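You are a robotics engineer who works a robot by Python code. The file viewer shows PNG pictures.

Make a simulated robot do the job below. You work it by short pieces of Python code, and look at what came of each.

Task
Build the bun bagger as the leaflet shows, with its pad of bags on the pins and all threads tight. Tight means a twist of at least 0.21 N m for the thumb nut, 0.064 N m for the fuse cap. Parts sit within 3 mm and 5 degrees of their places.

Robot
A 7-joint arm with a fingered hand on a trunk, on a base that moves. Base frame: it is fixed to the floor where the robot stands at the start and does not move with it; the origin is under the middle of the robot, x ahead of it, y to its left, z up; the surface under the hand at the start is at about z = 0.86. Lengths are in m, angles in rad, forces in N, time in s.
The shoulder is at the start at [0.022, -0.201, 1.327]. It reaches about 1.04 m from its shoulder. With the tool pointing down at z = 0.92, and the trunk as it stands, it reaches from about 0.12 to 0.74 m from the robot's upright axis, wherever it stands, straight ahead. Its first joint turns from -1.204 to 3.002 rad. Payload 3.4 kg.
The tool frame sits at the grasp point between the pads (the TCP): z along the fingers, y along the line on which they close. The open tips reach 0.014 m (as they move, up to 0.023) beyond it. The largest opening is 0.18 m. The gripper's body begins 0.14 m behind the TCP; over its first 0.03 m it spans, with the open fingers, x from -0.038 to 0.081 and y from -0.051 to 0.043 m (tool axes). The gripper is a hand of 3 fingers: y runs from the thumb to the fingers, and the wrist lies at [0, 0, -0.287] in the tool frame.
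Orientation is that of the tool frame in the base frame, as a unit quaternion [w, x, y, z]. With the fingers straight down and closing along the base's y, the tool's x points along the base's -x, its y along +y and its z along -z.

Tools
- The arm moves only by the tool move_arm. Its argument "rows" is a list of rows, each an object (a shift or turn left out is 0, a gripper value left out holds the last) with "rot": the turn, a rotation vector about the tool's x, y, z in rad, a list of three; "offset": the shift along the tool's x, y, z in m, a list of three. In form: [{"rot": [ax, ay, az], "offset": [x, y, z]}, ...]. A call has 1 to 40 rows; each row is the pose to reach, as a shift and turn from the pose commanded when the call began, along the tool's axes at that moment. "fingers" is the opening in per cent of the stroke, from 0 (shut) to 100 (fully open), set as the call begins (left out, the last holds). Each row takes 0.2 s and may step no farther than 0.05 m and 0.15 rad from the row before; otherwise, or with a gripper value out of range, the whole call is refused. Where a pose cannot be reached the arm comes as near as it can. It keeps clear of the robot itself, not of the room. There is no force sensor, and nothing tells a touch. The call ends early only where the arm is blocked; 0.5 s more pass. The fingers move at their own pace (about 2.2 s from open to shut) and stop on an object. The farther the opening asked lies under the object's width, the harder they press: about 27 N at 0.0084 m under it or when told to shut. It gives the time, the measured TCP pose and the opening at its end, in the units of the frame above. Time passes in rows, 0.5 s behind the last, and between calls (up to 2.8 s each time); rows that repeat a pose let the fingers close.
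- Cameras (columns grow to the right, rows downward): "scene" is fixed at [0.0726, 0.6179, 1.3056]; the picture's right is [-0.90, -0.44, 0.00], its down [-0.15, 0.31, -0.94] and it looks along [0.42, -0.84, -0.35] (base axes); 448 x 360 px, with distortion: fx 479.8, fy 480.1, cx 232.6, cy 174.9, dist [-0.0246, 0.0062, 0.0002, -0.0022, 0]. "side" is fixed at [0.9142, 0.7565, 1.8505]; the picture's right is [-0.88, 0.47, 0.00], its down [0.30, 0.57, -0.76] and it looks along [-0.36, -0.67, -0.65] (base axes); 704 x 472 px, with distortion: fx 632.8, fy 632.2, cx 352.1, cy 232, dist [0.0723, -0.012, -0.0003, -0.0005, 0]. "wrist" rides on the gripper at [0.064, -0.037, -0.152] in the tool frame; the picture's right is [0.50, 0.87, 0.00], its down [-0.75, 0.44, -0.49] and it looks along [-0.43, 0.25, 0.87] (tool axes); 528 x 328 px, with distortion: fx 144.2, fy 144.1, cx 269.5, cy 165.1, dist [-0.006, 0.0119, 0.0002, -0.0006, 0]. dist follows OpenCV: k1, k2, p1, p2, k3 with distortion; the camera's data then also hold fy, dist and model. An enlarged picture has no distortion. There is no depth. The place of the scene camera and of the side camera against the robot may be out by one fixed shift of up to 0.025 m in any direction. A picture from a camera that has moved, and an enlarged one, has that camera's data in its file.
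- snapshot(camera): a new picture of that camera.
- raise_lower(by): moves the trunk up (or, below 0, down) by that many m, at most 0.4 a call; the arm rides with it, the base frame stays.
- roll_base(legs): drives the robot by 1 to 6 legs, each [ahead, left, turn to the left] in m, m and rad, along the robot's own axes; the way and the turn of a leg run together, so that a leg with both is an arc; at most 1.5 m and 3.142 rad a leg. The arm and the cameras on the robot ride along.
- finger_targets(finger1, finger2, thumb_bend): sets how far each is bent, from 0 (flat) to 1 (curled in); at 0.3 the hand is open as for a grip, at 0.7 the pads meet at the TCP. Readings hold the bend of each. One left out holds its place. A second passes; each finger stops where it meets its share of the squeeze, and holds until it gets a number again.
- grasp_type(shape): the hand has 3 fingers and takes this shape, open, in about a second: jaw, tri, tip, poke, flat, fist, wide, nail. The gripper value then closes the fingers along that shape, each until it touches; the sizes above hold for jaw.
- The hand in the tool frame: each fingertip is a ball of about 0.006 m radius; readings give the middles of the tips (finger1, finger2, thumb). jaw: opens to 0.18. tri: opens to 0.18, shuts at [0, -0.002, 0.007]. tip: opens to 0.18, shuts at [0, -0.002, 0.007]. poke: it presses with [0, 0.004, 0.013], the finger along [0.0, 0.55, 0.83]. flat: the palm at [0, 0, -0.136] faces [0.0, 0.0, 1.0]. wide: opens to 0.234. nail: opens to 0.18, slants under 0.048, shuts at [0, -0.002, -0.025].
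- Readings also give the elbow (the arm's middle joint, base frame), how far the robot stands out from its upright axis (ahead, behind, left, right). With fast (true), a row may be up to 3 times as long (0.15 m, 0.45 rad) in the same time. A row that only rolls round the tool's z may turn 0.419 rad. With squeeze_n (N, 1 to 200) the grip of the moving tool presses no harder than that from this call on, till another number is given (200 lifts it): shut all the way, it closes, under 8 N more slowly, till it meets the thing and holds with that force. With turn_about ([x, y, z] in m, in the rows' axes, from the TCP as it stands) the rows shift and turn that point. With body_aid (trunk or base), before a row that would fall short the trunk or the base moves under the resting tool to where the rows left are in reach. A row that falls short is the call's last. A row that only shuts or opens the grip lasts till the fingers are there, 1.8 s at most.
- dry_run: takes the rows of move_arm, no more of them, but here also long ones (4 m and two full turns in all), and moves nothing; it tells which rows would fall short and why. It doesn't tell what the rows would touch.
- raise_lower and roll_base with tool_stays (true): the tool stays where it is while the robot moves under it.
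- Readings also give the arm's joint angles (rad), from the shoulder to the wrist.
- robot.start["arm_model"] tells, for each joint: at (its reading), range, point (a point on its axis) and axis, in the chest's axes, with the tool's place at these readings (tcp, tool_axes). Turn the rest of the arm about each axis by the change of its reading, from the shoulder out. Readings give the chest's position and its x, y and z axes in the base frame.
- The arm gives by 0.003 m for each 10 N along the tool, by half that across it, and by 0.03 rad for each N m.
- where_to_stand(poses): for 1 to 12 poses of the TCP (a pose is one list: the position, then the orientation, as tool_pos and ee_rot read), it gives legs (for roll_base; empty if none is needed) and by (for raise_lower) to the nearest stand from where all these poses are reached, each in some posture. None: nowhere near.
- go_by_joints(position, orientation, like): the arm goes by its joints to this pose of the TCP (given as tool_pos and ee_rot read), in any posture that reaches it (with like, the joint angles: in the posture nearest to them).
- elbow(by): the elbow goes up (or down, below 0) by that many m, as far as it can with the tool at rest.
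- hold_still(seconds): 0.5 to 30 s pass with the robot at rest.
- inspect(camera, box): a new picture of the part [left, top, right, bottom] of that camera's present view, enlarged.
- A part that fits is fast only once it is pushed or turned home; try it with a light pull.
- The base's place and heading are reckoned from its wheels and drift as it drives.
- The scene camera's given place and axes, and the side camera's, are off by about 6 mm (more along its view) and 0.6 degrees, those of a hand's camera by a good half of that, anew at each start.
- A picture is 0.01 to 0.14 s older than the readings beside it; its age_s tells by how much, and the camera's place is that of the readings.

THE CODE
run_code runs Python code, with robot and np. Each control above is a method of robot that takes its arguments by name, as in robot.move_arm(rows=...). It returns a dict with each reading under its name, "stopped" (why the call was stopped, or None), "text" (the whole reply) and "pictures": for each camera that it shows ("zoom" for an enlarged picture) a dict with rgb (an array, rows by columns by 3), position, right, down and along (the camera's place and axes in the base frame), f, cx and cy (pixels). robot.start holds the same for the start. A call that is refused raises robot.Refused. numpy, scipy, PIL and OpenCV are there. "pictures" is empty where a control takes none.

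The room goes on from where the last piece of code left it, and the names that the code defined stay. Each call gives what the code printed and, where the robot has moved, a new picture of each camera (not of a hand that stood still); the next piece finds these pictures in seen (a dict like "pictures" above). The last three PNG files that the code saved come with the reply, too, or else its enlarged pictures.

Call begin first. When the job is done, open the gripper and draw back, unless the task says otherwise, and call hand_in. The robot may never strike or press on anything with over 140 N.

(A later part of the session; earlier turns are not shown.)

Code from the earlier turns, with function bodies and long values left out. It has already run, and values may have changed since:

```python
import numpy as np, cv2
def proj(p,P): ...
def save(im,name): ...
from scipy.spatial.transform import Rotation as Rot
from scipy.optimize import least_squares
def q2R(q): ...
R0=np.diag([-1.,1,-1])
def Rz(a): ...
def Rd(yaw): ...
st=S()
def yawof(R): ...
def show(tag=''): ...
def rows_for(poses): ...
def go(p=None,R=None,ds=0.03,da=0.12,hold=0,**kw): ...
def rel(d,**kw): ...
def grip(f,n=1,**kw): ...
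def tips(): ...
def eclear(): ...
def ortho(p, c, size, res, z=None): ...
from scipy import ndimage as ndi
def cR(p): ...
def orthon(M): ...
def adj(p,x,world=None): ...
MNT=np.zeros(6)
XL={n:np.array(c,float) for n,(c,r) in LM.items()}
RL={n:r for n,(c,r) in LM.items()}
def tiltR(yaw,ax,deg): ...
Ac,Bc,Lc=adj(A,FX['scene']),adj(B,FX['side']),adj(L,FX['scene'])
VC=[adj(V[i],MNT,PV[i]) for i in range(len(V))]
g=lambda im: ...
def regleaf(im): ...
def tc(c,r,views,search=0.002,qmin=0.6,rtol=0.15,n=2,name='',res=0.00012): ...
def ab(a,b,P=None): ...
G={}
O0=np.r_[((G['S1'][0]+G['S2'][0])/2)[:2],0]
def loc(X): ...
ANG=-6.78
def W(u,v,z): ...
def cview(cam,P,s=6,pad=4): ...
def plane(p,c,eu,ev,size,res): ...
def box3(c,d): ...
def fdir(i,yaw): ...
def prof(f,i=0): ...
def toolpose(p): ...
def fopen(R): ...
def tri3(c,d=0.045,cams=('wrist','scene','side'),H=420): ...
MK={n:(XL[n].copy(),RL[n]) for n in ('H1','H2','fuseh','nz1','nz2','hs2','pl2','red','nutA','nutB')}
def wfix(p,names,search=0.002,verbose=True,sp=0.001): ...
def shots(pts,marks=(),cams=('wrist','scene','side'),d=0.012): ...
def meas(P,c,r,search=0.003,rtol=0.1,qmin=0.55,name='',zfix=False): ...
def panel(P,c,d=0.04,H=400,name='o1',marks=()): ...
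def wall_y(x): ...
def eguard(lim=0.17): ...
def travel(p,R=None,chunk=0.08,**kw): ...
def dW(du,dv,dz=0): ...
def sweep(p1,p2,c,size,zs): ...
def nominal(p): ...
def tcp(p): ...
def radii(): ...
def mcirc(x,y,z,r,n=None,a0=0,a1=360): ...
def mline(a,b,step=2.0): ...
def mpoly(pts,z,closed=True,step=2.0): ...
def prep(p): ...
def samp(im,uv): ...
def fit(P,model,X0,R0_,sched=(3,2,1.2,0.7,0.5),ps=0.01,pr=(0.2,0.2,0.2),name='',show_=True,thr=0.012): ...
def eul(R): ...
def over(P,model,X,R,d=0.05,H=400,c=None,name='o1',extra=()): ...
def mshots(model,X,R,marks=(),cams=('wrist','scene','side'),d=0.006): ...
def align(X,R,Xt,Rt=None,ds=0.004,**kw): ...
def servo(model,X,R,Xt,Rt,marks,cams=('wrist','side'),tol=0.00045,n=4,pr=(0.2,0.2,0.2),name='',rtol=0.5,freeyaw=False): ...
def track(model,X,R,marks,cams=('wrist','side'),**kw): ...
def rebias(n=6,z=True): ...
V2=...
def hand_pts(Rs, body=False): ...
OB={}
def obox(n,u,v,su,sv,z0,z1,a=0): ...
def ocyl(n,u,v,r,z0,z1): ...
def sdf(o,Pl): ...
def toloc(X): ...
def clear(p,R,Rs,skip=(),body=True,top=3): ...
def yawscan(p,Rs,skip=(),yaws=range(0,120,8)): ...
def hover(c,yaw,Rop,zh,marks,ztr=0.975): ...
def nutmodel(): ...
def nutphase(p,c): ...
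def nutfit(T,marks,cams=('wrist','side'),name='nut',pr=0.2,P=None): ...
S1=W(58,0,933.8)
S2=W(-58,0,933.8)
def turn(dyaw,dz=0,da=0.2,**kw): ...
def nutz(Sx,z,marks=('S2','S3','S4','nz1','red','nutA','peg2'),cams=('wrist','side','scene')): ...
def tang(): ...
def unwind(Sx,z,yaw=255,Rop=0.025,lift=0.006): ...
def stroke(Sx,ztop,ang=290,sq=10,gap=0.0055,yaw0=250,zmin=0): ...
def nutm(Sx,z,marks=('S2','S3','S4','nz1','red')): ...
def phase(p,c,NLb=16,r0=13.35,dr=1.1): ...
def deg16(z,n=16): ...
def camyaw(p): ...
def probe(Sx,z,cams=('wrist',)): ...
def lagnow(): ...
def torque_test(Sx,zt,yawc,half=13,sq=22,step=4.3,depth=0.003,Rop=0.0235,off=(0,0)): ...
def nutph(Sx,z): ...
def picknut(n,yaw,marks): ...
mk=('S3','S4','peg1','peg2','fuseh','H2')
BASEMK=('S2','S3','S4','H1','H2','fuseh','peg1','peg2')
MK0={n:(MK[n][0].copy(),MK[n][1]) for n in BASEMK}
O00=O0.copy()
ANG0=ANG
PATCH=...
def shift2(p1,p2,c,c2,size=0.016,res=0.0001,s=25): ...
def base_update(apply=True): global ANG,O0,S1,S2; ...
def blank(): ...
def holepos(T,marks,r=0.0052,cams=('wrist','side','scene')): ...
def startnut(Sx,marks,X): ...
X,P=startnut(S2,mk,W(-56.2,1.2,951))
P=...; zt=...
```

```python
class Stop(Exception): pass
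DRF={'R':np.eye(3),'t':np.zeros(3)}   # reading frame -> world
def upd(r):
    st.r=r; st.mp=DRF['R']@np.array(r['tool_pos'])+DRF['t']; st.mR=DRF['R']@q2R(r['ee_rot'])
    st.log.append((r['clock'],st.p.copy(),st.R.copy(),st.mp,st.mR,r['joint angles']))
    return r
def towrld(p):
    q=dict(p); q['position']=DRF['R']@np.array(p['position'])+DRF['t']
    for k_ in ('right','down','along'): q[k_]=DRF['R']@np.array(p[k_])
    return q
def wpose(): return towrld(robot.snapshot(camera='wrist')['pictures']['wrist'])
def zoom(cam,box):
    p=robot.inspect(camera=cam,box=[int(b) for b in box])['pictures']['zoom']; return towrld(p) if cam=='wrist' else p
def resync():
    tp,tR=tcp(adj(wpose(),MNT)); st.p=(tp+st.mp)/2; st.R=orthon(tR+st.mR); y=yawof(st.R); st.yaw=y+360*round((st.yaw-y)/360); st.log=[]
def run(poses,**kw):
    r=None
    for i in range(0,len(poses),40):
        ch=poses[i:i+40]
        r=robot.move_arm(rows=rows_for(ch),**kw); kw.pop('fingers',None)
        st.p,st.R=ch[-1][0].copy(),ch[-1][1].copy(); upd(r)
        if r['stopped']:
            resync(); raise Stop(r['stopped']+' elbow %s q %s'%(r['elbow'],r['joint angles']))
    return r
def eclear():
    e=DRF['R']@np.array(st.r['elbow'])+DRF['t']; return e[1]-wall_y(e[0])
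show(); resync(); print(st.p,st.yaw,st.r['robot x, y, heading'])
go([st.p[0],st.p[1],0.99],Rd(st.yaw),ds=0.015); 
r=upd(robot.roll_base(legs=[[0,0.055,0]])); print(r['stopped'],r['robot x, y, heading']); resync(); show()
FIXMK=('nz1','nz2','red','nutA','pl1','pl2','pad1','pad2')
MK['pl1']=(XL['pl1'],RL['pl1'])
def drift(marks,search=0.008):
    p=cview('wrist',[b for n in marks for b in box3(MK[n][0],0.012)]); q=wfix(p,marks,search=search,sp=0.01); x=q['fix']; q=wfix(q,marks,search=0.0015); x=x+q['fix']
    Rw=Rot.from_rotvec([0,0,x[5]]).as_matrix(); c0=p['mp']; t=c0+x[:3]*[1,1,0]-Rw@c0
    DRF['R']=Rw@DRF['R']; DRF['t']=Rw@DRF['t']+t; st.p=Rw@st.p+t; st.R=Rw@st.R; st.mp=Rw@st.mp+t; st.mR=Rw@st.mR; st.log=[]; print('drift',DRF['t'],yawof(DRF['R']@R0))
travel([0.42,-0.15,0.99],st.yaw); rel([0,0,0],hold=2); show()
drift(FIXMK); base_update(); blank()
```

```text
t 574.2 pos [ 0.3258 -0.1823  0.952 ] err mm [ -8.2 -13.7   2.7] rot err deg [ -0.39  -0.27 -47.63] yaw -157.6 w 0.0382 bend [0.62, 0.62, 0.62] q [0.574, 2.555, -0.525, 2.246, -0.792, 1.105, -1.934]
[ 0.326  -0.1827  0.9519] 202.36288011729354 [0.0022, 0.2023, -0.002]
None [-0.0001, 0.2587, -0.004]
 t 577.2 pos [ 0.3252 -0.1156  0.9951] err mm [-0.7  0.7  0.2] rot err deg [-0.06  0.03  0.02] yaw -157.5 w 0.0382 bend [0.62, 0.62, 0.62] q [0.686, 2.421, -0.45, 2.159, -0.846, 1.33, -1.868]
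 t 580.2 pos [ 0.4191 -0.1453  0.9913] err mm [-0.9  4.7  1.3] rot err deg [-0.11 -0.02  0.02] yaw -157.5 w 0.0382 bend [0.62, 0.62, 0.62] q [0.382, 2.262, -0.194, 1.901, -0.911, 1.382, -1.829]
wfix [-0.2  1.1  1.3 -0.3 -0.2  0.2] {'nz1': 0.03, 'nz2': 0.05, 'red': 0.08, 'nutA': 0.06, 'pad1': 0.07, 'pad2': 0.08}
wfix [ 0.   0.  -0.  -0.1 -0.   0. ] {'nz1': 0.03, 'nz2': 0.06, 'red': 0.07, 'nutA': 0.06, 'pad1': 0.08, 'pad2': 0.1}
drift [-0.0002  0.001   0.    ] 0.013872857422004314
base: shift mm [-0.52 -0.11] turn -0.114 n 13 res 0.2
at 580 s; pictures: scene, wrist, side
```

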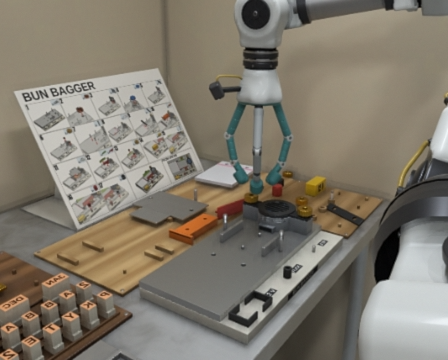

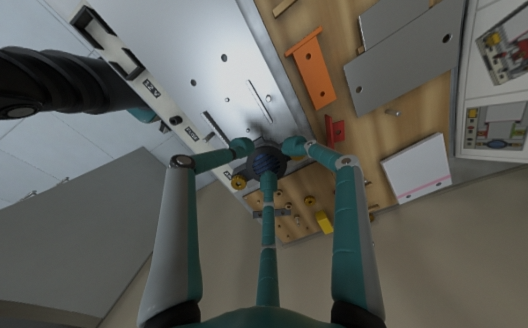

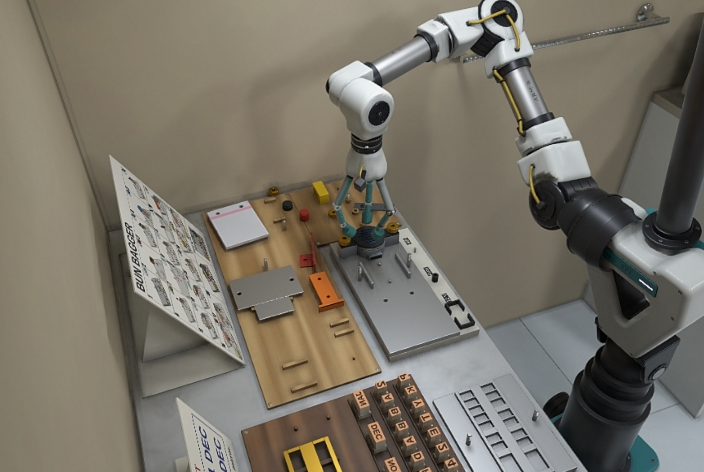

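```python
_save=save
def blank(): _save(np.random.randint(0,255,(4,4,3)).astype(np.uint8),'o1')
rel([0,0,0],hold=1); rebias(2)
def unwind(Sx,z,yaw=250,Rop=0.025,lift=0.006):
    grip(fopen(Rop),n=2); go([Sx[0],Sx[1],z+lift])
    while st.yaw<yaw-1e-6:
        eguard(); turn(min(75,yaw-st.yaw),da=0.2)
    eguard(); rel([0,0,0],hold=1)
def center(marks):
    p=cview('wrist',[b for n in marks for b in box3(MK[n][0],0.007)]); p=wfix(p,marks,verbose=False); tp,tR=tcp(p); e=tp-st.p; print('tcp err',np.round(e*1000,1)); st.p=st.p+e; st.log=[]
travel([S2[0],S2[1],0.97],245); go([S2[0],S2[1],0.955],hold=2); center(('S3','S4','peg1','fuseh','H2'))
zt=0.9386
stroke(S2,zt,ang=285,yaw0=230); zt,P=nutm(S2,0.9377); center(('S3','S4','peg1','fuseh','H2'))
go([S2[0],S2[1],zt+0.005],ds=0.003,hold=1); probe(S2,zt); grip(0,n=4,squeeze_n=10); probe(S2,zt)
for i in range(9):
    turn(-10,0,da=0.09); P=probe(S2,zt)
    if np.abs(tang()).max()>4: break
blank()
```

```text
rebias [ -0.6 -17.1  -6.7]
tcp err [1.  8.6 1.9]
  stroke radii [17.4 17.1 17. ] [18.3 15.9 17. ] tang [-0.7 -0.3 -0.1] err [-1.6  0.4  0.3] q7 2.344 el 0.22
  nut top [('side', np.float64(0.93775), 0.86), ('scene', np.float64(0.93753), 0.75)]
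tcp err [ 0.3 -0.9  0.1]
yaw  230.0 lag  0.17 /  0.07 nut phase world  15.6 in hand  10.5 (q 0.077) [26.6 25.9 25.1] [ 0.  -0.2 -1. ] [-1.1  0.9  0.9]
yaw  230.0 lag  0.13 /  0.07 nut phase world  14.3 in hand   9.1 (q 0.038) [17.1 17.2 17. ] [-0.  -0.2  0.5] [-0.9  0.8  0.4]
yaw  220.0 lag  0.07 / -0.00 nut phase world  11.7 in hand  16.7 (q 0.039) [17.4 17.1 17. ] [-1.1 -1.3  0.5] [-2.8  0.1 -0. ]
yaw  210.0 lag  0.01 /  0.14 nut phase world   1.1 in hand  16.1 (q 0.040) [17.7 17.4 17. ] [-1.  -0.7  0.5] [-2.7  0.4 -0. ]
yaw  200.0 lag  0.10 /  0.16 nut phase world  13.8 in hand  16.2 (q 0.037) [17.7 17.4 17. ] [-1.  -0.7  0.5] [-2.6  0.4 -0.3]
yaw  190.0 lag  0.27 /  0.23 nut phase world   3.4 in hand  15.7 (q 0.042) [17.5 17.4 17. ] [-0.4 -0.7  0.5] [-2.3  0.5 -0.1]
yaw  180.0 lag  0.66 /  0.59 nut phase world  18.9 in hand  18.3 (q 0.044) [17.5 17.4 17. ] [-0.4 -0.7  0.5] [-2.6  0.5 -0. ]
yaw  170.0 lag  0.60 /  0.50 nut phase world   9.7 in hand  19.1 (q 0.046) [17.5 17.4 17.3] [-0.4 -0.7 -0.1] [-2.3  0.5 -0. ]
yaw  160.0 lag  0.54 /  0.56 nut phase world   3.8 in hand   0.7 (q 0.043) [17.9 17.8 17.3] [-1.2 -2.8 -0.1] [-0.7  0.9 -0.1]
yaw  150.0 lag  0.50 /  0.47 nut phase world  15.2 in hand  22.2 (q 0.039) [17.5 17.3 17.3] [ 0.4 -1.8 -0.1] [-0.6  0.8 -0.4]
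yaw  140.0 lag  0.33 /  0.39 nut phase world   6.8 in hand   1.5 (q 0.041) [17.6 17.6 17.5] [-1.  -1.4  0.7] [-0.8  0.6 -0.1]
at 618 s; pictures: scene, wrist, side
```

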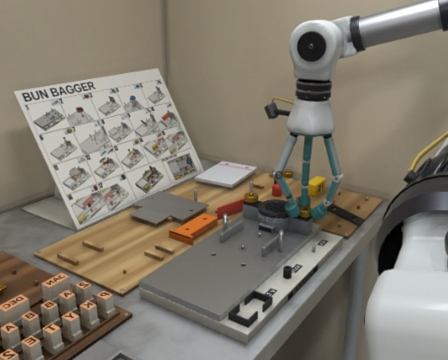

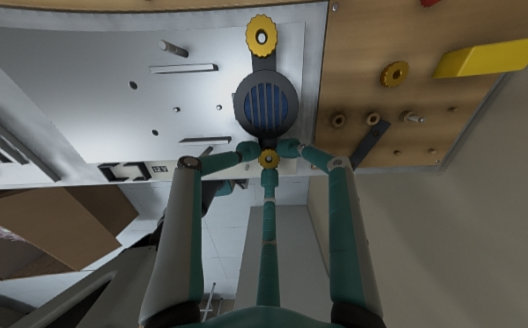

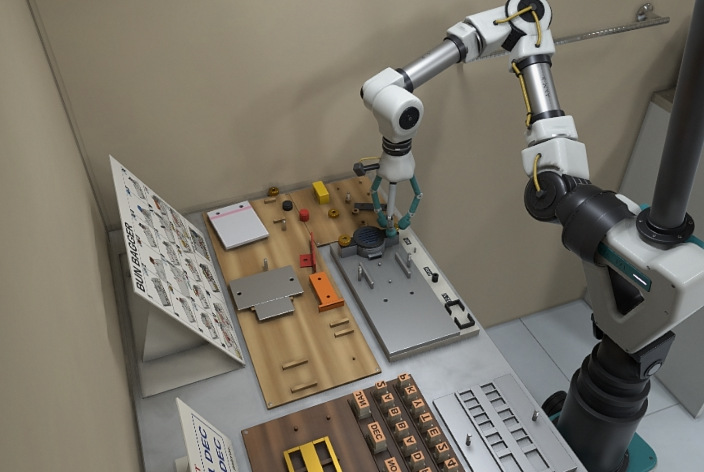

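```python
def tighten(Sx,zt,n=8,step=7,maxturn=60,tmax=4.8):
    prev=nutph(Sx,zt); tot=0; still=0
    for i in range(n):
        turn(-step,da=0.07); ph=nutph(Sx,zt); d=(prev-ph+6)%22.5-6; tot+=d; prev=ph
        print('  yaw %.0f lag %.2f nut turned %.1f total %.1f'%(st.yaw,lagnow(),d,tot),radii()[0],tang(),np.round((st.mp-st.p)*1000,1))
        still=still+1 if d<1.5 else 0
        if np.abs(tang()).max()>tmax or tot>maxturn or (still>=2 and i>=3): break
    return tot
grip(0,n=3,squeeze_n=18); print(radii(),lagnow())
tighten(S2,zt,n=7,maxturn=30)
grip(fopen(0.025),n=3); print('free lag',lagnow()); rel([0,0,0.015],ds=0.005,hold=1); print('after',nutph(S2,zt))
for i in range(3): rel([0,0,0]); print(np.round((st.mp-st.p)*1000,1),st.r['chest position'],st.r['robot x, y, heading'])
base_update(); blank()
```

```text
(array([17.4, 17.6, 17.5]), array([7.5, 6.1, 6.8])) 0.36105073625255035
  yaw 133 lag 0.52 nut turned 6.4 total 6.4 [17.4 17.6 16.5] [-0.8 -1.4 -0.5] [-0.5  0.5 -0.2]
  yaw 126 lag 0.53 nut turned 3.2 total 9.6 [15.9 17.8 16.9] [ 0.2 -0.8  0.3] [ 1.1 -1.2  0.5]
  yaw 119 lag -0.06 nut turned -0.6 total 9.0 [15.6 13.  13.5] [11.  13.  -0.8] [2.4 3.9 0.1]
free lag -0.0808962073788615
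after 19.2784125823745
[-0.7  1.  -0.2] [0.0651, 0.2542, 1.0819] [0.0016, 0.2596, -0.004]
[-0.7  1.  -0.3] [0.0651, 0.2542, 1.0819] [0.0016, 0.2596, -0.004]
[-0.8  1.1 -0.3] [0.0652, 0.2543, 1.0819] [0.0016, 0.2597, -0.004]
base: shift mm [-0.53 -0.11] turn -0.118 n 13 res 0.21
at 625 s; pictures: scene, wrist, side
```

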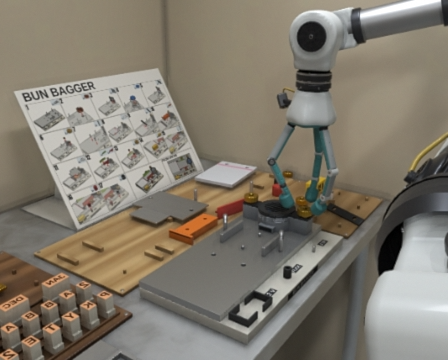

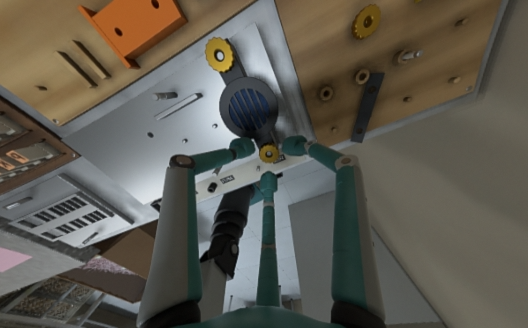

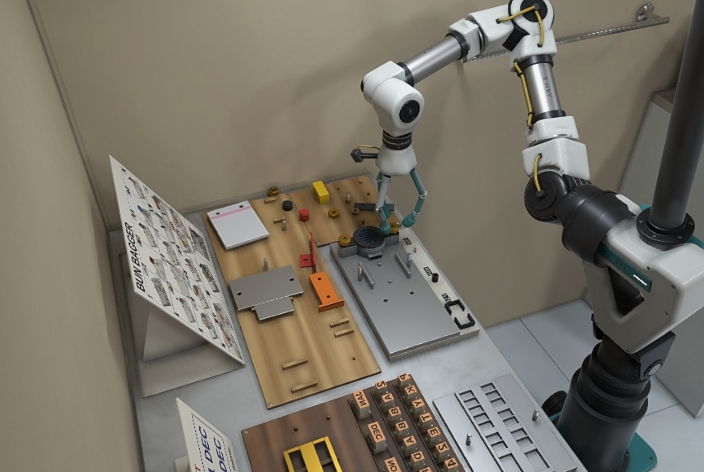

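```python
go([S2[0],S2[1],1.0]); travel([0.40,-0.1,1.0],143)
def ft(f1=None,f2=None,th=None):
    kw={k_:float(v) for k_,v in (('finger1',f1),('finger2',f2),('thumb_bend',th)) if v is not None}; r=upd(robot.finger_targets(**kw))
    if r['stopped']: print('ft:',r['stopped'])
    return r
for a in [(0.62,0.62,0.3),(0.62,0.62,0.15),(0.62,0.62,0.0),(0.64,0.64,0.55),(0.6,0.6,0.7),(0.6,0.6,0.75),(0.6,0.6,0.8)]:
    ft(*a); ft(*a); print(a,st.r['bend'],radii(),tang(),np.round(tips()[2]*1000,1))
ft(0.62,0.62,0.62); grip(fopen(0.025),n=3); print(radii()); blank()
```

```text
(0.62, 0.62, 0.3) [0.62, 0.62, 0.3] (array([24. , 23.8, 96.2]), array([7. , 6.5, 6.9])) [-0.2  0.6  0.4] [  0.4 -96.2   6.9]
(0.62, 0.62, 0.15) [0.62, 0.62, 0.15] (array([ 24. ,  23.8, 118.1]), array([ 7. ,  6.5, -2. ])) [-0.2  0.6 -0.3] [  -0.3 -118.1   -2. ]
(0.62, 0.62, 0.0) [0.62, 0.62, 0.0] (array([ 24. ,  23.8, 138.3]), array([  7. ,   6.5, -15.3])) [-0.2  0.6  0.2] [   0.2 -138.3  -15.3]
(0.64, 0.64, 0.55) [0.64, 0.64, 0.54] (array([21.1, 19.6, 46.1]), array([6.8, 7.6, 8.9])) [-1.1 -0.9  0.2] [  0.2 -46.1   8.9]
(0.6, 0.6, 0.7) [0.6, 0.6, 0.7] (array([29.3, 28.1,  7.5]), array([6.9, 6.9, 7.3])) [ 0.8 -0.1 -0.6] [-0.6 -7.5  7.3]
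(0.6, 0.6, 0.75) [0.6, 0.6, 0.75] (array([29.3, 28.1,  4.9]), array([6.9, 6.9, 2.8])) [ 0.8 -0.1 -0.3] [-0.3  4.9  2.8]
(0.6, 0.6, 0.8) [0.6, 0.6, 0.8] (array([29.3, 28.1, 16.5]), array([ 6.9,  6.9, -3.7])) [ 0.8 -0.1  0.8] [ 0.8 16.5 -3.7]
(array([24.8, 25.4, 24.6]), array([7.1, 7.7, 7. ]))
at 645 s; pictures: scene, wrist, side
```

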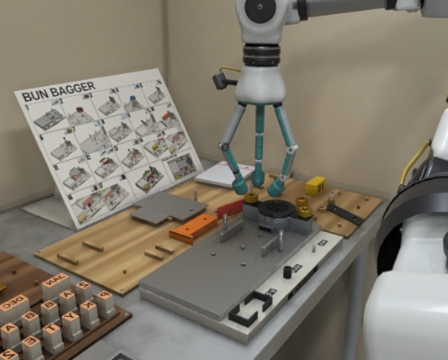

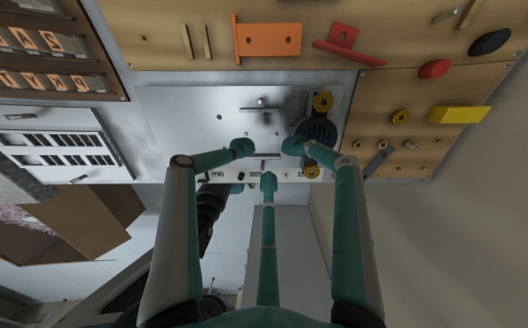

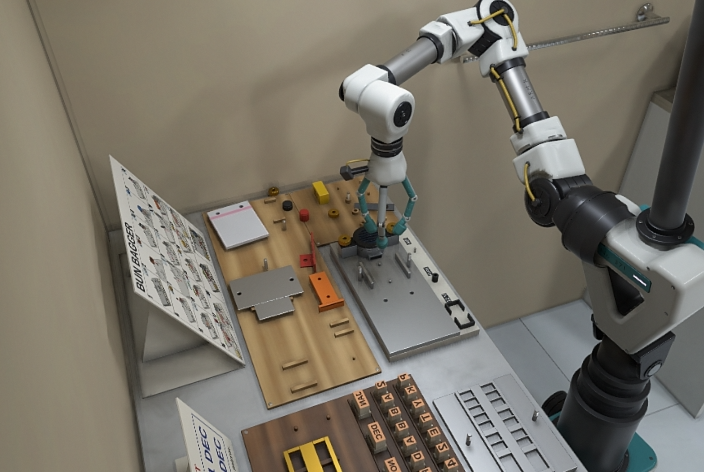

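```python
def bend(Rmm): return 0.7-(Rmm-6)/225
def opose(Sx,z,yaw,offy=0,offx=0,tilt=0):
    R=Rd(yaw)@Rot.from_euler('x',tilt,degrees=True).as_matrix(); return np.array([Sx[0],Sx[1],z])+Rd(yaw)@np.array([offx,offy,0]),R
def orbit(Sx,z,y1,offy=0,offx=0,da=7,tilt=0,z0=None,**kw):
    y0=st.yaw; n=max(1,int(np.ceil(abs(y1-y0)/da))); z0=st.p[2] if z0 is None else z0
    r=run([opose(Sx,z0+(z-z0)*i/n,y0+(y1-y0)*i/n,offy,offx,tilt) for i in range(1,n+1)],**kw); st.yaw=y1; return r
travel([S2[0],S2[1],0.965],128); ft(bend(25),bend(25),0.0); ft(th=0.0); go([S2[0],S2[1],0.955],hold=2,squeeze_n=14); center(('S3','S4','peg1','fuseh','H2'))
zt=0.9376; zg=zt+0.0025
go([S2[0],S2[1],zg],ds=0.004); free={}
for y in range(118,37,-10): orbit(S2,zg,y); free[y]=lagnow()
orbit(S2,zg,128); print(np.round(list(free.values()),2)); p0=nutph(S2,zt); print(p0)
ft(0.7,0.7); print(radii(),tang(),np.round(st.mR.T@(st.mp-st.p)*1000,1))
prev=nutph(S2,zt); tot=0
for y in range(118,57,-10):
    orbit(S2,zg,y,offy=-0.001); ph=nutph(S2,zt); d=(prev-ph+6)%22.5-6; tot+=d; prev=ph; l=lagnow()
    print('yaw %d torque %.2f nut %.1f tot %.1f'%(y,np.radians(l-free[y])/0.03,d,tot),radii(),tang(),np.round(st.mR.T@(st.mp-st.p)*1000,1))
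    if np.abs(tang()).max()>7 or tot>25: break
P=shots([[S2[0],S2[1],zt]],d=0.025); panel(P,np.array([S2[0],S2[1],zt]),0.04,H=330);
```

```text
tcp err [-0.4  0.5 -0. ]
[ 0.24 -0.05 -0.04  0.22 -0.14 -0.02 -0.28 -0.13 -0.06]
19.359216021081313
(array([ 15.5,  15.8, 137. ]), array([  9.8,   9.8, -14.2])) [-1.  -0.4 -0.1] [-1.2  2.7  0.1]
yaw 118 torque -0.03 nut -0.6 tot -0.6 (array([ 16.9,  15.5, 137. ]), array([  9.4,   9.3, -14.2])) [-2.5 -1.6 -0.1] [-1.6  2.   0.3]
yaw 108 torque 0.09 nut -0.1 tot -0.6 (array([ 16.3,  16.1, 137. ]), array([  9.2,  10.3, -14.2])) [-2.9 -3.8 -0.1] [-1.   2.3  0.4]
yaw 98 torque 0.07 nut -0.4 tot -1.0 (array([ 15. ,  15.3, 137. ]), array([  8.7,   8.7, -14.2])) [-2.1 -2.8 -0.1] [-0.3  2.7 -1.3]
yaw 88 torque 0.01 nut 0.0 tot -1.0 (array([ 14.8,  13.6, 137. ]), array([  8.4,   8.9, -14.2])) [-0.4 -4.3 -0.1] [-0.7  4.4 -1.1]
yaw 78 torque 0.26 nut 0.4 tot -0.6 (array([ 14.8,  15.2, 137. ]), array([  8.2,   9.7, -14.2])) [-0.9 -6.2 -0.1] [-0.3  2.7 -1.4]
yaw 68 torque 0.15 nut -0.3 tot -0.9 (array([ 14.9,  14.5, 137. ]), array([  9.2,   9.6, -14.2])) [-2.8 -3.  -0.1] [ 0.1  2.7 -1.2]
yaw 58 torque 0.27 nut 0.6 tot -0.3 (array([ 14.3,  14.1, 137. ]), array([  8.9,   9.3, -14.2])) [ 0.6 -3.5 -0.1] [-0.1  3.3 -1.8]
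at 670 s; pictures: scene, wrist, side, o1.png
```

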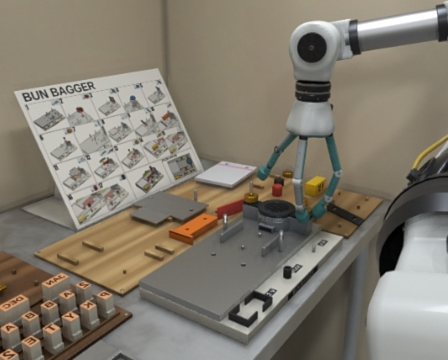

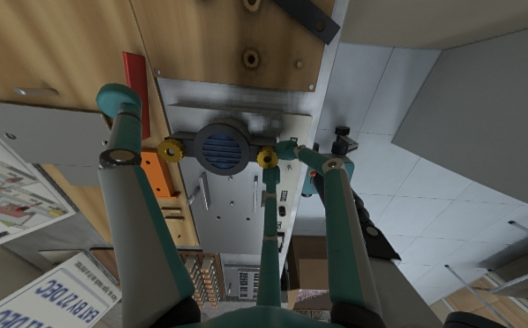

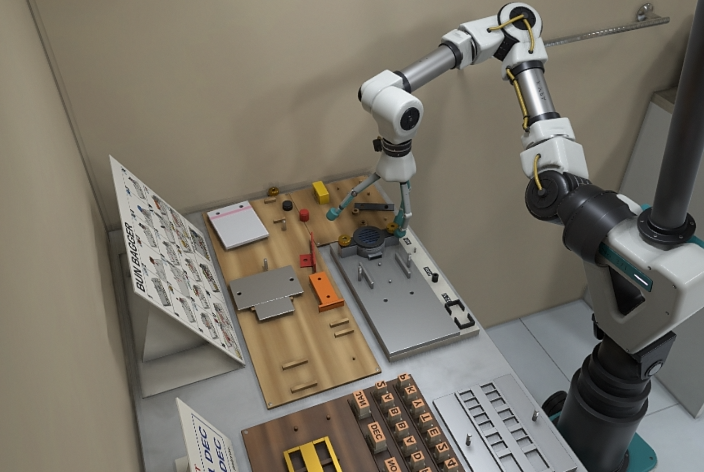

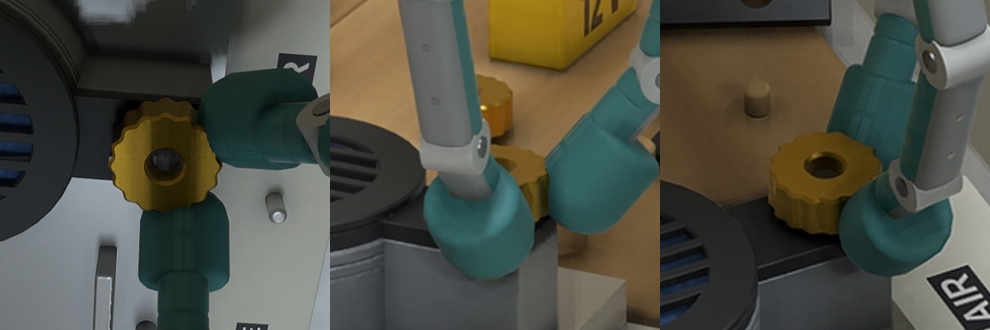

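```python
ft(bend(25),bend(25)); go([S2[0],S2[1],0.96]); grip(fopen(0.0235),n=8); travel([S2[0],S2[1],0.96],161); go([S2[0],S2[1],0.953],hold=2); center(('S3','S4','peg1','fuseh','H2'))
go([S2[0],S2[1],zt+0.003],ds=0.004,hold=1); print(np.round((st.mp-st.p)*1000,1),radii(),lagnow())
grip(0,n=5,squeeze_n=25); print(radii())
tighten(S2,zt,n=6,step=6,maxturn=18,tmax=5.5)
grip(fopen(0.025),n=3); print('free lag',lagnow()); rel([0,0,0.02],ds=0.005,hold=1); print('after',nutph(S2,zt)); base_update(); blank()
```

```text
tcp err [ 0.3 -0.1  0.4]
[-1.6 -0.7  0.4] (array([24.2, 24.4, 23.6]), array([6.8, 7.2, 6.9])) -0.051601090260921245
(array([17.1, 16.7, 16.7]), array([6.3, 5.8, 6.2]))
  yaw 155 lag 0.18 nut turned -0.0 total -0.0 [17.2 18.2 15.5] [-2.8 -2.8 -0.5] [-0.9 -0.6 -0.9]
  yaw 149 lag 0.74 nut turned 1.1 total 1.1 [15.6 18.  15.5] [-2.8 -2.9 -0.5] [-0.9 -0.7 -1. ]
  yaw 143 lag 0.23 nut turned -0.8 total 0.2 [12.9 16.9  9.1] [ 5.8 16.6  0.3] [ 5.4 -1.3 -1.5]
free lag -0.030555914180944867
after 18.54246833800804
base: shift mm [-3.64 -0.15] turn -0.756 n 12 res 0.24
at 689 s; pictures: scene, wrist, side
```

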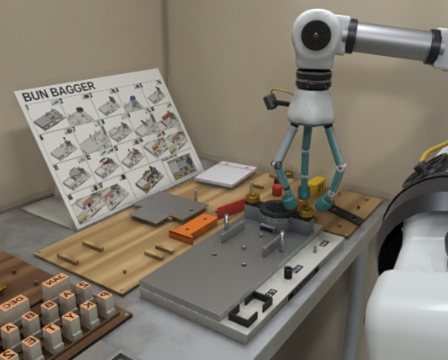

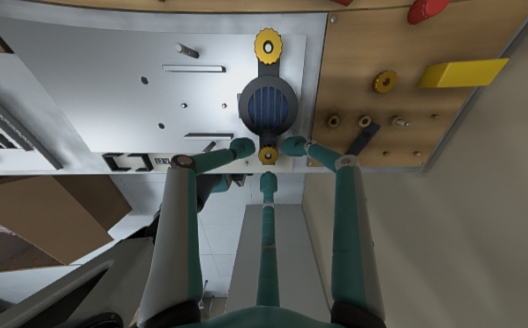

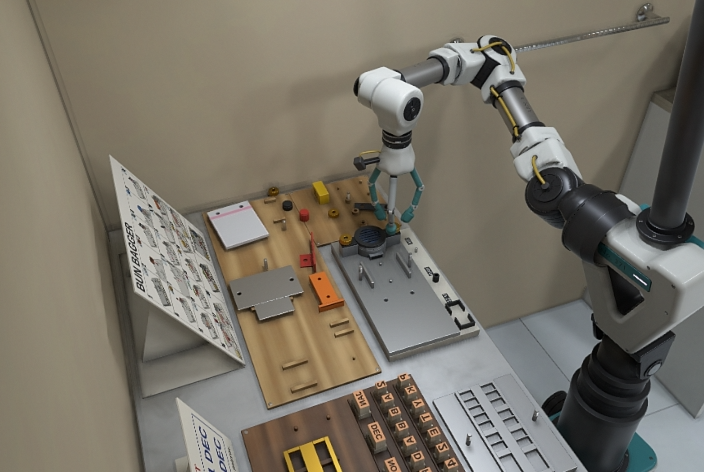

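```python
MK.pop('S2',None); ocyl('N2',-58,0,13.8,923.5,937.6)
def fit(P,model,X0,R0_,sched=(3,2,1.2,0.7,0.5),ps=0.01,pr=(0.2,0.2,0.2),name='',show_=True,thr=0.012):
    X=np.array(X0,float);R=R0_.copy(); ps=np.broadcast_to(ps,3)
    for se in sched:
        ob=[]
        for cam,p in P.items():
            mod=model(R.T@(p['position']-X)*1000) if callable(model) else model; M=mod[:,:3]/1000;T=mod[:,3:]
            prep(p); Wp=X+M@R.T; uv=proj(p,Wp); t=proj(p,Wp+1e-4*T@R.T)-uv; tl=np.linalg.norm(t,axis=1); n=np.stack([-t[:,1],t[:,0]],1)/tl[:,None]
            sc=((Wp-p['position'])@p['along']).mean()/p['f']*1000
            ds=np.arange(-se/sc-1,se/sc+1.01,0.5); S_=uv[:,None]+ds[None,:,None]*n[:,None]
            l=samp(p['g'],S_); gq=np.abs(np.gradient(l,axis=1)*2).mean(2); gw=gq*np.exp(-0.5*(ds*sc/(se*0.9))**2)
            j=gw[:,1:-1].argmax(1)+1; i=np.arange(len(j)); a_,b_,c_=gq[i,j-1],gq[i,j],gq[i,j+1]
            off=ds[j]+0.5*np.clip(0.5*(a_-c_)/np.minimum(a_-2*b_+c_,-1e-9),-1,1); e=uv+off[:,None]*n
            H_,W_=p['teal'].shape; ins=(e[:,0]>2)&(e[:,0]<W_-3)&(e[:,1]>2)&(e[:,1]<H_-3)
            ok=ins&(b_>thr)&(b_>=a_)&(b_>=c_)&(samp(p['teal'],e[:,None])[:,0]==0)
            ob.append((cam,p,M[ok],e[ok],n[ok],sc,np.minimum(1,np.sqrt(b_[ok]/0.06)),len(M)))
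        def res(x,w=True):
            Rn=Rot.from_rotvec(x[3:]).as_matrix()@R
            return [((proj(p,X+x[:3]+M@Rn.T)-e)*n).sum(1)*sc*(wt if w else 1) if len(M) else np.zeros(0) for cam,p,M,e,n,sc,wt,_ in ob]
        def f(x): 
            r=np.concatenate(res(x)); s_=max(0.12,se*0.25); r=np.sign(r)*s_*np.sqrt(np.log1p((r/s_)**2))
            return np.r_[r/0.3,(X+x[:3]-X0)/ps,Rot.from_matrix(Rot.from_rotvec(x[3:]).as_matrix()@R@R0_.T).as_rotvec()/np.array(pr)]
        s=least_squares(f,np.zeros(6),x_scale=[1e-3]*3+[2e-2]*3,max_nfev=25); rr=res(s.x,False)
        X=X+s.x[:3];R=Rot.from_rotvec(s.x[3:]).as_matrix()@R
    if show_: print(name,'loc',loc(X),'rot',eul(R),{o[0]:f'{(np.abs(r)<0.25).sum()}/{o[7]}' for o,r in zip(ob,rr)})
    return X,R
_over=over
def over(P,model,X,R,d=0.05,H=400,c=None,name='o1',extra=()):
    im=np.hstack([_over({cam:p},model(R.T@(p['position']-X)*1000) if callable(model) else model,X,R,d,H,c,None,extra) for cam,p in P.items()])
    if name: save(im,name)
    return im
def mshots(model,X,R,marks=(),cams=('wrist','scene','side'),d=0.006):
    mod=model(np.array([100,30,100.])) if callable(model) else model
    return shots(X+mod[::3,:3]/1000@R.T,marks,cams,d)
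def cylmodel(r,Lg,rt,ch=1.0,step=0.7):
    def m(c):
        a=np.arctan2(c[1],c[0]); da=np.arccos(min(0.99,r/max(np.hypot(c[0],c[1]),1e-6))); out=[mcirc(0,0,0,rt,n=24),mcirc(0,0,-Lg+ch,r,n=14,a0=np.degrees(a-da)+10,a1=np.degrees(a+da)-10)]
        for s in (1,-1): x,y=r*np.cos(a+s*da),r*np.sin(a+s*da); out.append(mline([x,y,-ch-0.5],[x,y,-Lg+ch+0.5],step))
        return np.vstack(out)
    return m
M_p=cylmodel(4,28.6,3.0)
for n in ('pinA','pinB'):
    X,R=fit({'side':Bc,'scene':Ac,'w':V2[0],'5':VC[5]},M_p,G[n][0]+[0,0,0.0005],Rz(ANG),sched=(1,0.6,0.4),pr=(0.1,0.1,0.001),name=n); G[n]=(X,0.004)
    if n=='pinB': i0=over({'side':Bc,'scene':Ac,'w':V2[0]},M_p,X,R,0.022,H=250,c=X-[0,0,0.014],name=None)
    yawscan([X[0],X[1],X[2]+0.0035],18,skip=(n,),yaws=range(0,120,20))
def picksmall(c,yaw,Rop,zoff,marks,sq=10,zh=0.02,lift=0.03):
    e,p=hover(c,yaw,Rop,c[2]+zoff+zh,marks); st.p=st.p+e
    go([c[0],c[1],c[2]+zoff],ds=0.005,hold=1); grip(0,n=8,squeeze_n=sq); print(radii())
    rel([0,0,lift],ds=0.005,hold=1); print(radii(),tang())
c=G['pinA'][0]; picksmall(c,120,0.019,0.0035,('pl1','pl2','red','nz1'))
X,R,P=track(M_p,c+[0,0,0.03],Rz(ANG),('pl1','pl2','red','nz1'),cams=('wrist','scene','side'),pr=(0.2,0.2,0.001),name='pin',sched=(2,1.2,0.7,0.5)); 
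save(np.vstack([i0,over(P,M_p,X,R,0.025,H=250,c=X-[0,0,0.012],name=None)]),'o1')
```

```text
pinA loc [233.8 -39.4 895.8] rot [0.   0.13 0.  ] {'side': '67/110', 'scene': '63/110', 'w': '47/110', '5': '83/110'}
0 [(0.9, 'plate', 1), (45.7, 'redtab', 0)] | 20 [(0.7, 'plate', 1), (45.4, 'redtab', 0)] | 40 [(0.7, 'plate', 1), (48.9, 'redtab', 0)] | 60 [(0.7, 'plate', 1), (55.4, 'redtab', 0)] | 80 [(0.7, 'plate', 1), (59.8, 'redtab', 1)] | 100 [(0.8, 'plate', 1), (51.0, 'redtab', 1)] | 
pinB loc [ 158.  -154.8  895.7] rot [0.31 0.16 0.  ] {'side': '51/110', 'scene': '68/110', 'w': '51/110', '5': '60/110'}
0 [(7.1, 'pad', 1), (27.7, 'cap', 0)] | 20 [(14.0, 'pad', 1), (19.3, 'cap', 0)] | 40 [(12.5, 'pad', 2), (15.9, 'cap', 0)] | 60 [(7.6, 'pad', 2), (17.4, 'cap', 0)] | 80 [(5.4, 'pad', 2), (23.9, 'cap', 0)] | 100 [(5.6, 'pad', 2), (34.3, 'cap', 0)] | 
wfix [ 0.4 -1.2  0.7 -0.7 -0.6  4.2] {'pl1': 0.27, 'pl2': 0.39, 'red': 0.19, 'nz1': 0.15}
tcp err [-0.5  0.1 -0.6] yaw 120.2 elbow 0.26
(array([10.4,  7.9,  5.1]), array([7. , 5.9, 7. ]))
(array([10.5,  7.6,  5.4]), array([6.3, 7. , 5.9])) [-0.2 -1.6  0.1]
wfix [-0.8  0.3 -0.8 -0.7 -0.5  2.6] {'pl1': 0.21, 'pl2': 0.33, 'red': 0.13, 'nz1': 0.15}
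pin loc [233.8 -37.9 926.5] rot [-8.68  1.39 -0.11] {'wrist': '6/110', 'scene': '14/110', 'side': '21/110'}
at 704 s; pictures: scene, wrist, side, o1.png
```

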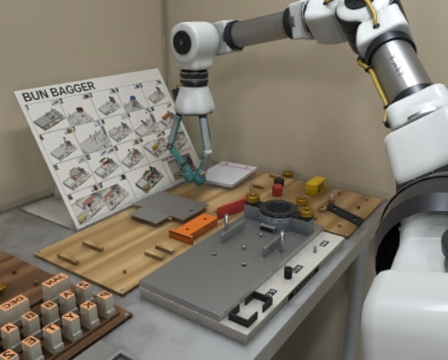

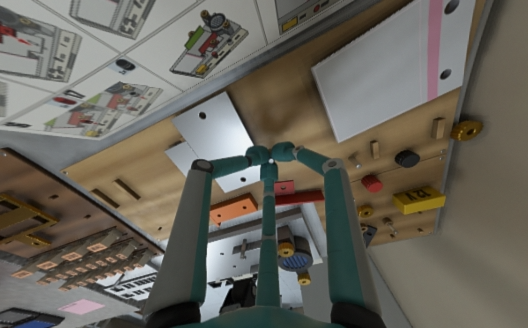

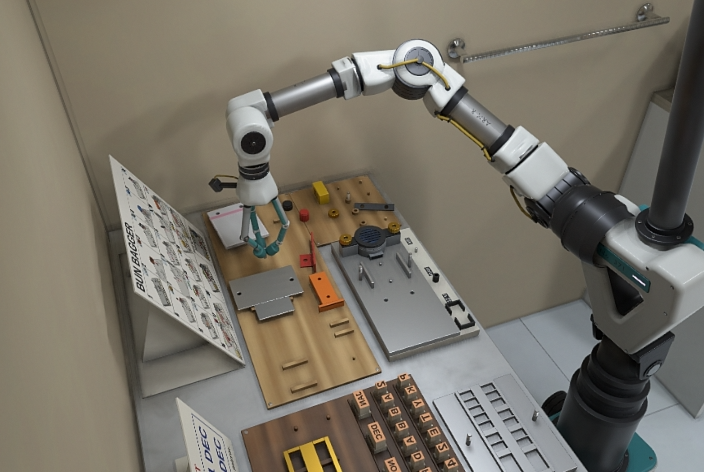

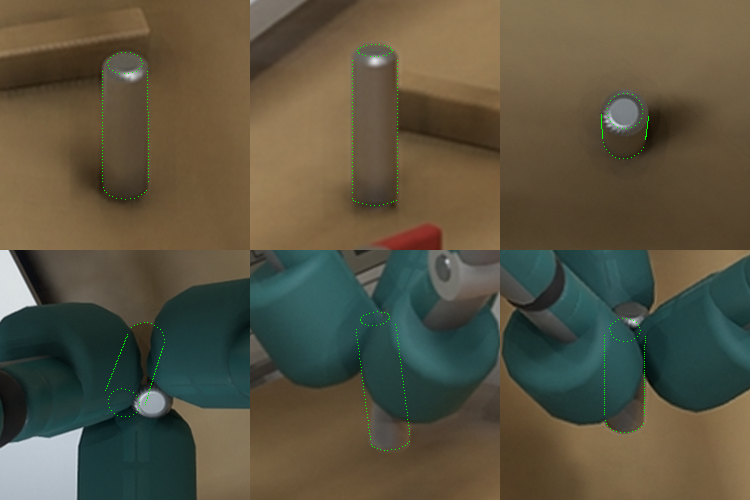

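```python
OB.pop('pinA')
H1=W(30,165,890.8); H2=W(-30,165,890.8)
go([st.p[0],st.p[1],0.98]); travel([H1[0],H1[1],0.98],130); go([H1[0],H1[1],0.935],ds=0.01,hold=2); print(radii(),tang())
mk=('S3','S4','H2','peg1','peg2','fuseh')
T=st.p-[0,0,0.003]; P=shots([T,T-[0,0,0.03]],mk,d=0.012)
Xt=meas(P,T,0.003,search=0.006,name='top',rtol=0.1,qmin=0.45)
save(np.hstack([grid_:=panel({k_:P[k_]},T-[0,0,0.014],0.025,H=400,name=None,marks=[Xt,Xt-[0,0,0.0286]]) for k_ in P]),'o1')
```

```text
(array([9.4, 7.8, 5.1]), array([6. , 7. , 6.7])) [ 0.5 -0.3 -0.3]
wfix [-0.3 -0.4  0.4  0.  -0.2 -0.7] {'S3': 0.02, 'H2': 0.06, 'peg1': 0.02, 'fuseh': 0.06}
top loc [ 29.  162.3 932. ] {'wrist': ((3.3), 0.71, 0.0)}
at 711 s; pictures: scene, wrist, side, o1.png
```

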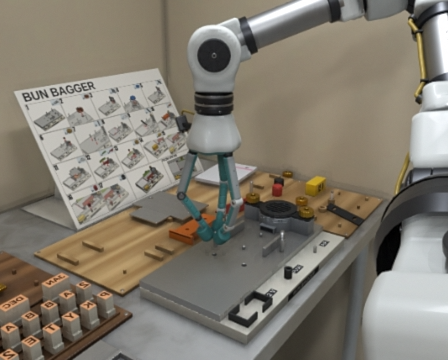

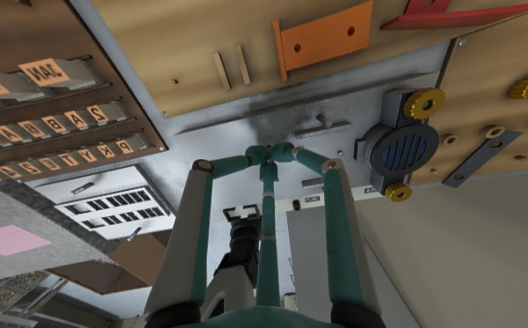

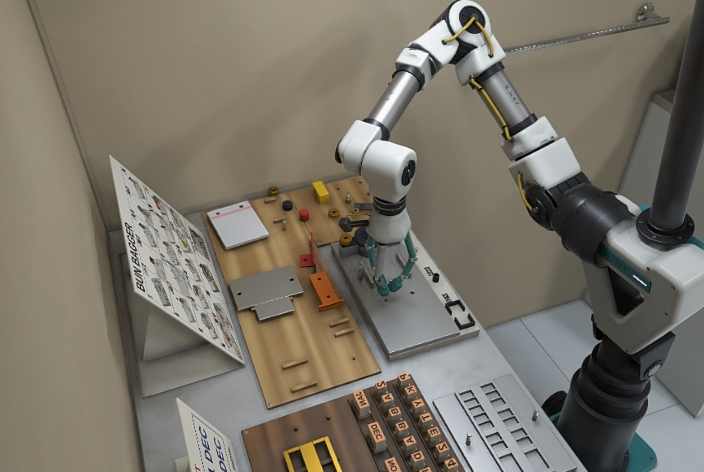

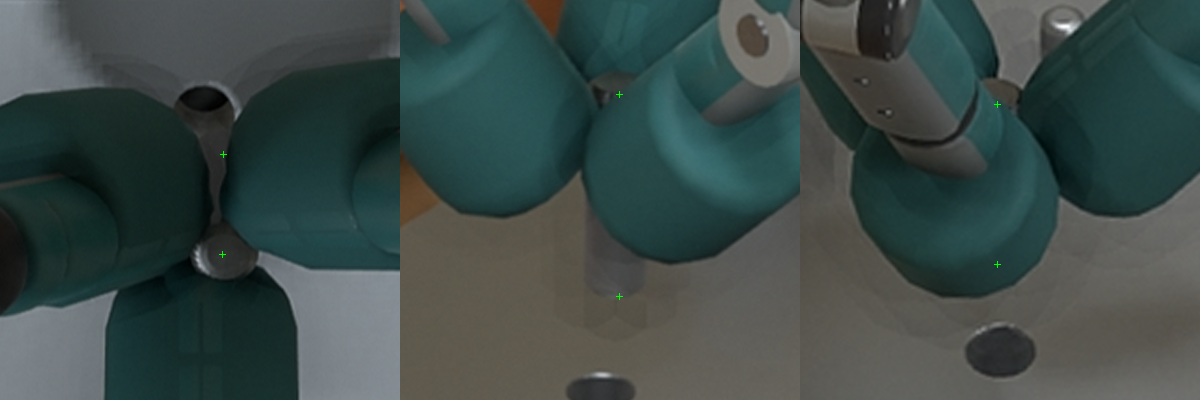

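```python
def movecam(p,Ta,Tb):  # camera as if the tool had been at Tb rather than Ta
    dR=Tb[1]@Ta[1].T; q={k_:v for k_,v in p.items()}; q['position']=Tb[0]+dR@(p['position']-Ta[0])
    for k_ in ('right','down','along'): q[k_]=dR@p[k_]
    return q
def inhand(marks,yaws=((150,'scene'),(88,'side')),span=0.03):
    PP={};TT={}
    for y,cam in yaws:
        turn(y-st.yaw,da=0.15); rel([0,0,0],hold=1); T=st.p-[0,0,0.003]; P=shots([T,T-[0,0,span]],marks,('wrist',cam),d=0.01); Tt=tcp(P['wrist'])
        PP[cam]=P[cam];TT[cam]=Tt
    PP['wrist']=P['wrist'];TT['wrist']=Tt
    return {k_:movecam(PP[k_],TT[k_],Tt) for k_ in PP},Tt
P,Tt=inhand(mk)
T=Tt[0]-[0,0,0.003]; Xt=meas(P,T,0.003,search=0.005,name='top',rtol=0.1,qmin=0.4)
az=np.radians(st.yaw+210); Rg=Rot.from_rotvec(np.cross([0,0,1],[-np.cos(az),-np.sin(az),0])*np.radians(9)).as_matrix()
X,R=fit(P,M_p,Xt,Rg,sched=(1.5,1,0.6,0.4),pr=(0.2,0.2,0.001),name='pin'); print(loc(X-R[:,2]*0.0286)); over(P,M_p,X,R,0.022,c=X-[0,0,0.014]);
```

```text
wfix [-0.1 -0.8  0.8  0.1  0.1  0.3] {'S3': 0.03, 'S4': 0.02, 'peg2': 0.05}
wfix [ 1.5 -1.1  0.2 -0.  -0.1 -0.4] {'S3': 0.02, 'S4': 0.05, 'H2': 0.04, 'peg1': 0.07}
top loc [ 27.9 163.9 933.3] {'scene': ((3.2), 0.47, 0.14), 'side': ((3.2), 0.46, 0.22), 'wrist': ((3.0), 0.92, 0.14)}
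pin loc [ 28.1 163.4 933.5] rot [-8.02 -5.13  7.88] {'scene': '11/110', 'side': '12/110', 'wrist': '6/110'}
[ 30.7 159.5 905.3]
at 715 s; pictures: scene, wrist, side, o1.png
```

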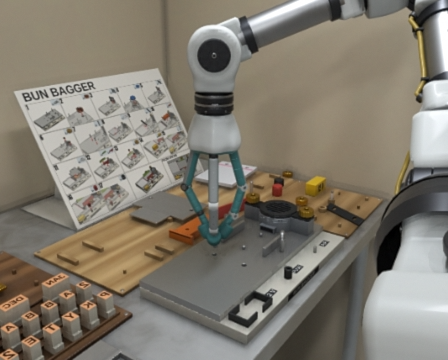

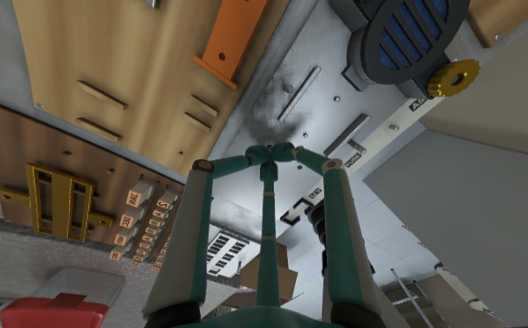

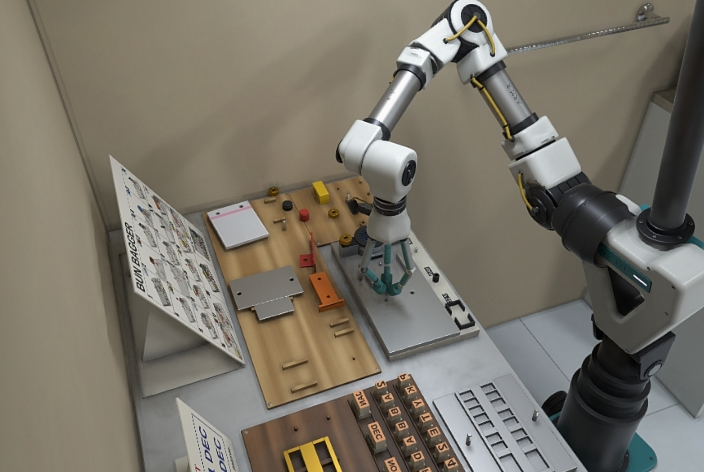

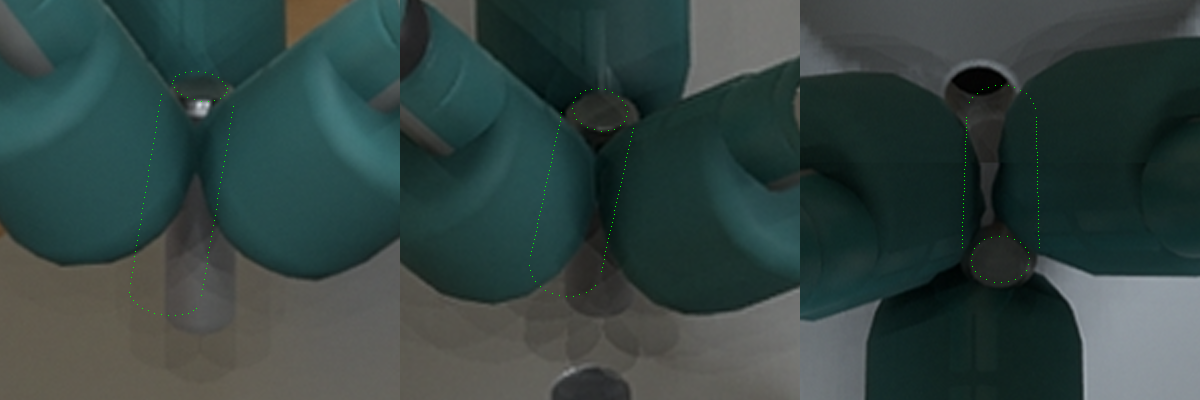

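```python
X,R=fit(P,M_p,Xt,Rz(ANG),sched=(1,0.7,0.5,0.4),pr=(0.1,0.1,0.001),name='pin',thr=0.006); print(loc(X-R[:,2]*0.0286)); over(P,M_p,X,R,0.022,c=X-[0,0,0.014],H=330);
```

```text
pin loc [ 27.7 163.6 933.2] rot [ 0.97 -1.15 -0.01] {'scene': '21/110', 'side': '14/110', 'wrist': '7/110'}
[ 28.3 164.1 904.6]
at 715 s; pictures: o1.png
```

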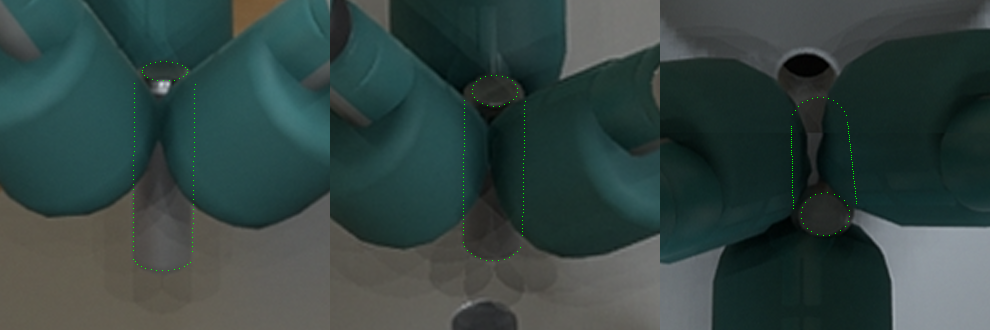

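```python
def truetool(marks):
    p=cview('wrist',[b for n in marks for b in box3(MK[n][0],0.007)]); p=wfix(p,marks,verbose=False); return tcp(p)
def servo_pt(pt_tool,target,marks,tol=0.0004,n=4,Tt=None):
    for i in range(n+1):
        if Tt is None: Tt=truetool(marks)
        d=np.array(target)-(Tt[0]+Tt[1]@pt_tool); print('  off',np.round(-d*1000,1),end='')
        if (np.linalg.norm(d[:2])<tol and abs(d[2])<0.0012) or i==n: break
        rel(d*(1 if i==0 else 0.7),ds=0.004,hold=1); Tt=None
    print(); return Tt
def descend(pt_tool,dzs,marks):
    for dz in dzs:
        rel([0,0,-dz],ds=0.001); Tt=truetool(marks); print('  pt',loc(Tt[0]+Tt[1]@pt_tool),'err',np.round((Tt[0]-st.p)*1000,1),radii(),tang())
    return Tt
ptb=Tt[1].T@(X-R[:,2]*0.0286-Tt[0]); print(ptb)
mk=('S3','S4','H2','peg1','peg2')
Tt=servo_pt(ptb,H1+[0,0,0.002],mk,Tt=Tt); print(Tt[0]-st.p)
Tt=descend(ptb,[0.005,0.004,0.003,0.002],mk)
P=shots([H1+[0,0,0.01]],d=0.015); panel(P,H1+[0,0,0.01],0.025,H=330);
```

```text
[0.0011 0.0028 0.032 ]
  off [-1.8 -0.7 11.8]  off [ 0.2 -0.2 -0.5]
[ 0.0012 -0.0002  0.001 ]
  pt [ 30.  165.5 887.9] err [1.  0.5 1.7] (array([9.4, 8.5, 5.1]), array([6. , 7.1, 6.7])) [ 0.5 -0.8 -0.3]
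  pt [ 30.  164.9 884.8] err [1.  0.  2.6] (array([10.2,  8.6,  4. ]), array([5.8, 6.6, 7.2])) [ 1.  -0.3 -0.7]
  pt [ 30.2 165.7 882.7] err [1.2 0.6 3.5] (array([10.2,  8.6,  4. ]), array([5.8, 6.7, 7.2])) [ 1.  -1.  -0.7]
  pt [ 30.5 165.6 881.6] err [1.5 0.6 4.4] (array([10.2,  8.7,  4. ]), array([5.8, 6.3, 7.2])) [ 1.  -0.6 -0.7]
at 720 s; pictures: scene, wrist, side, o1.png
```

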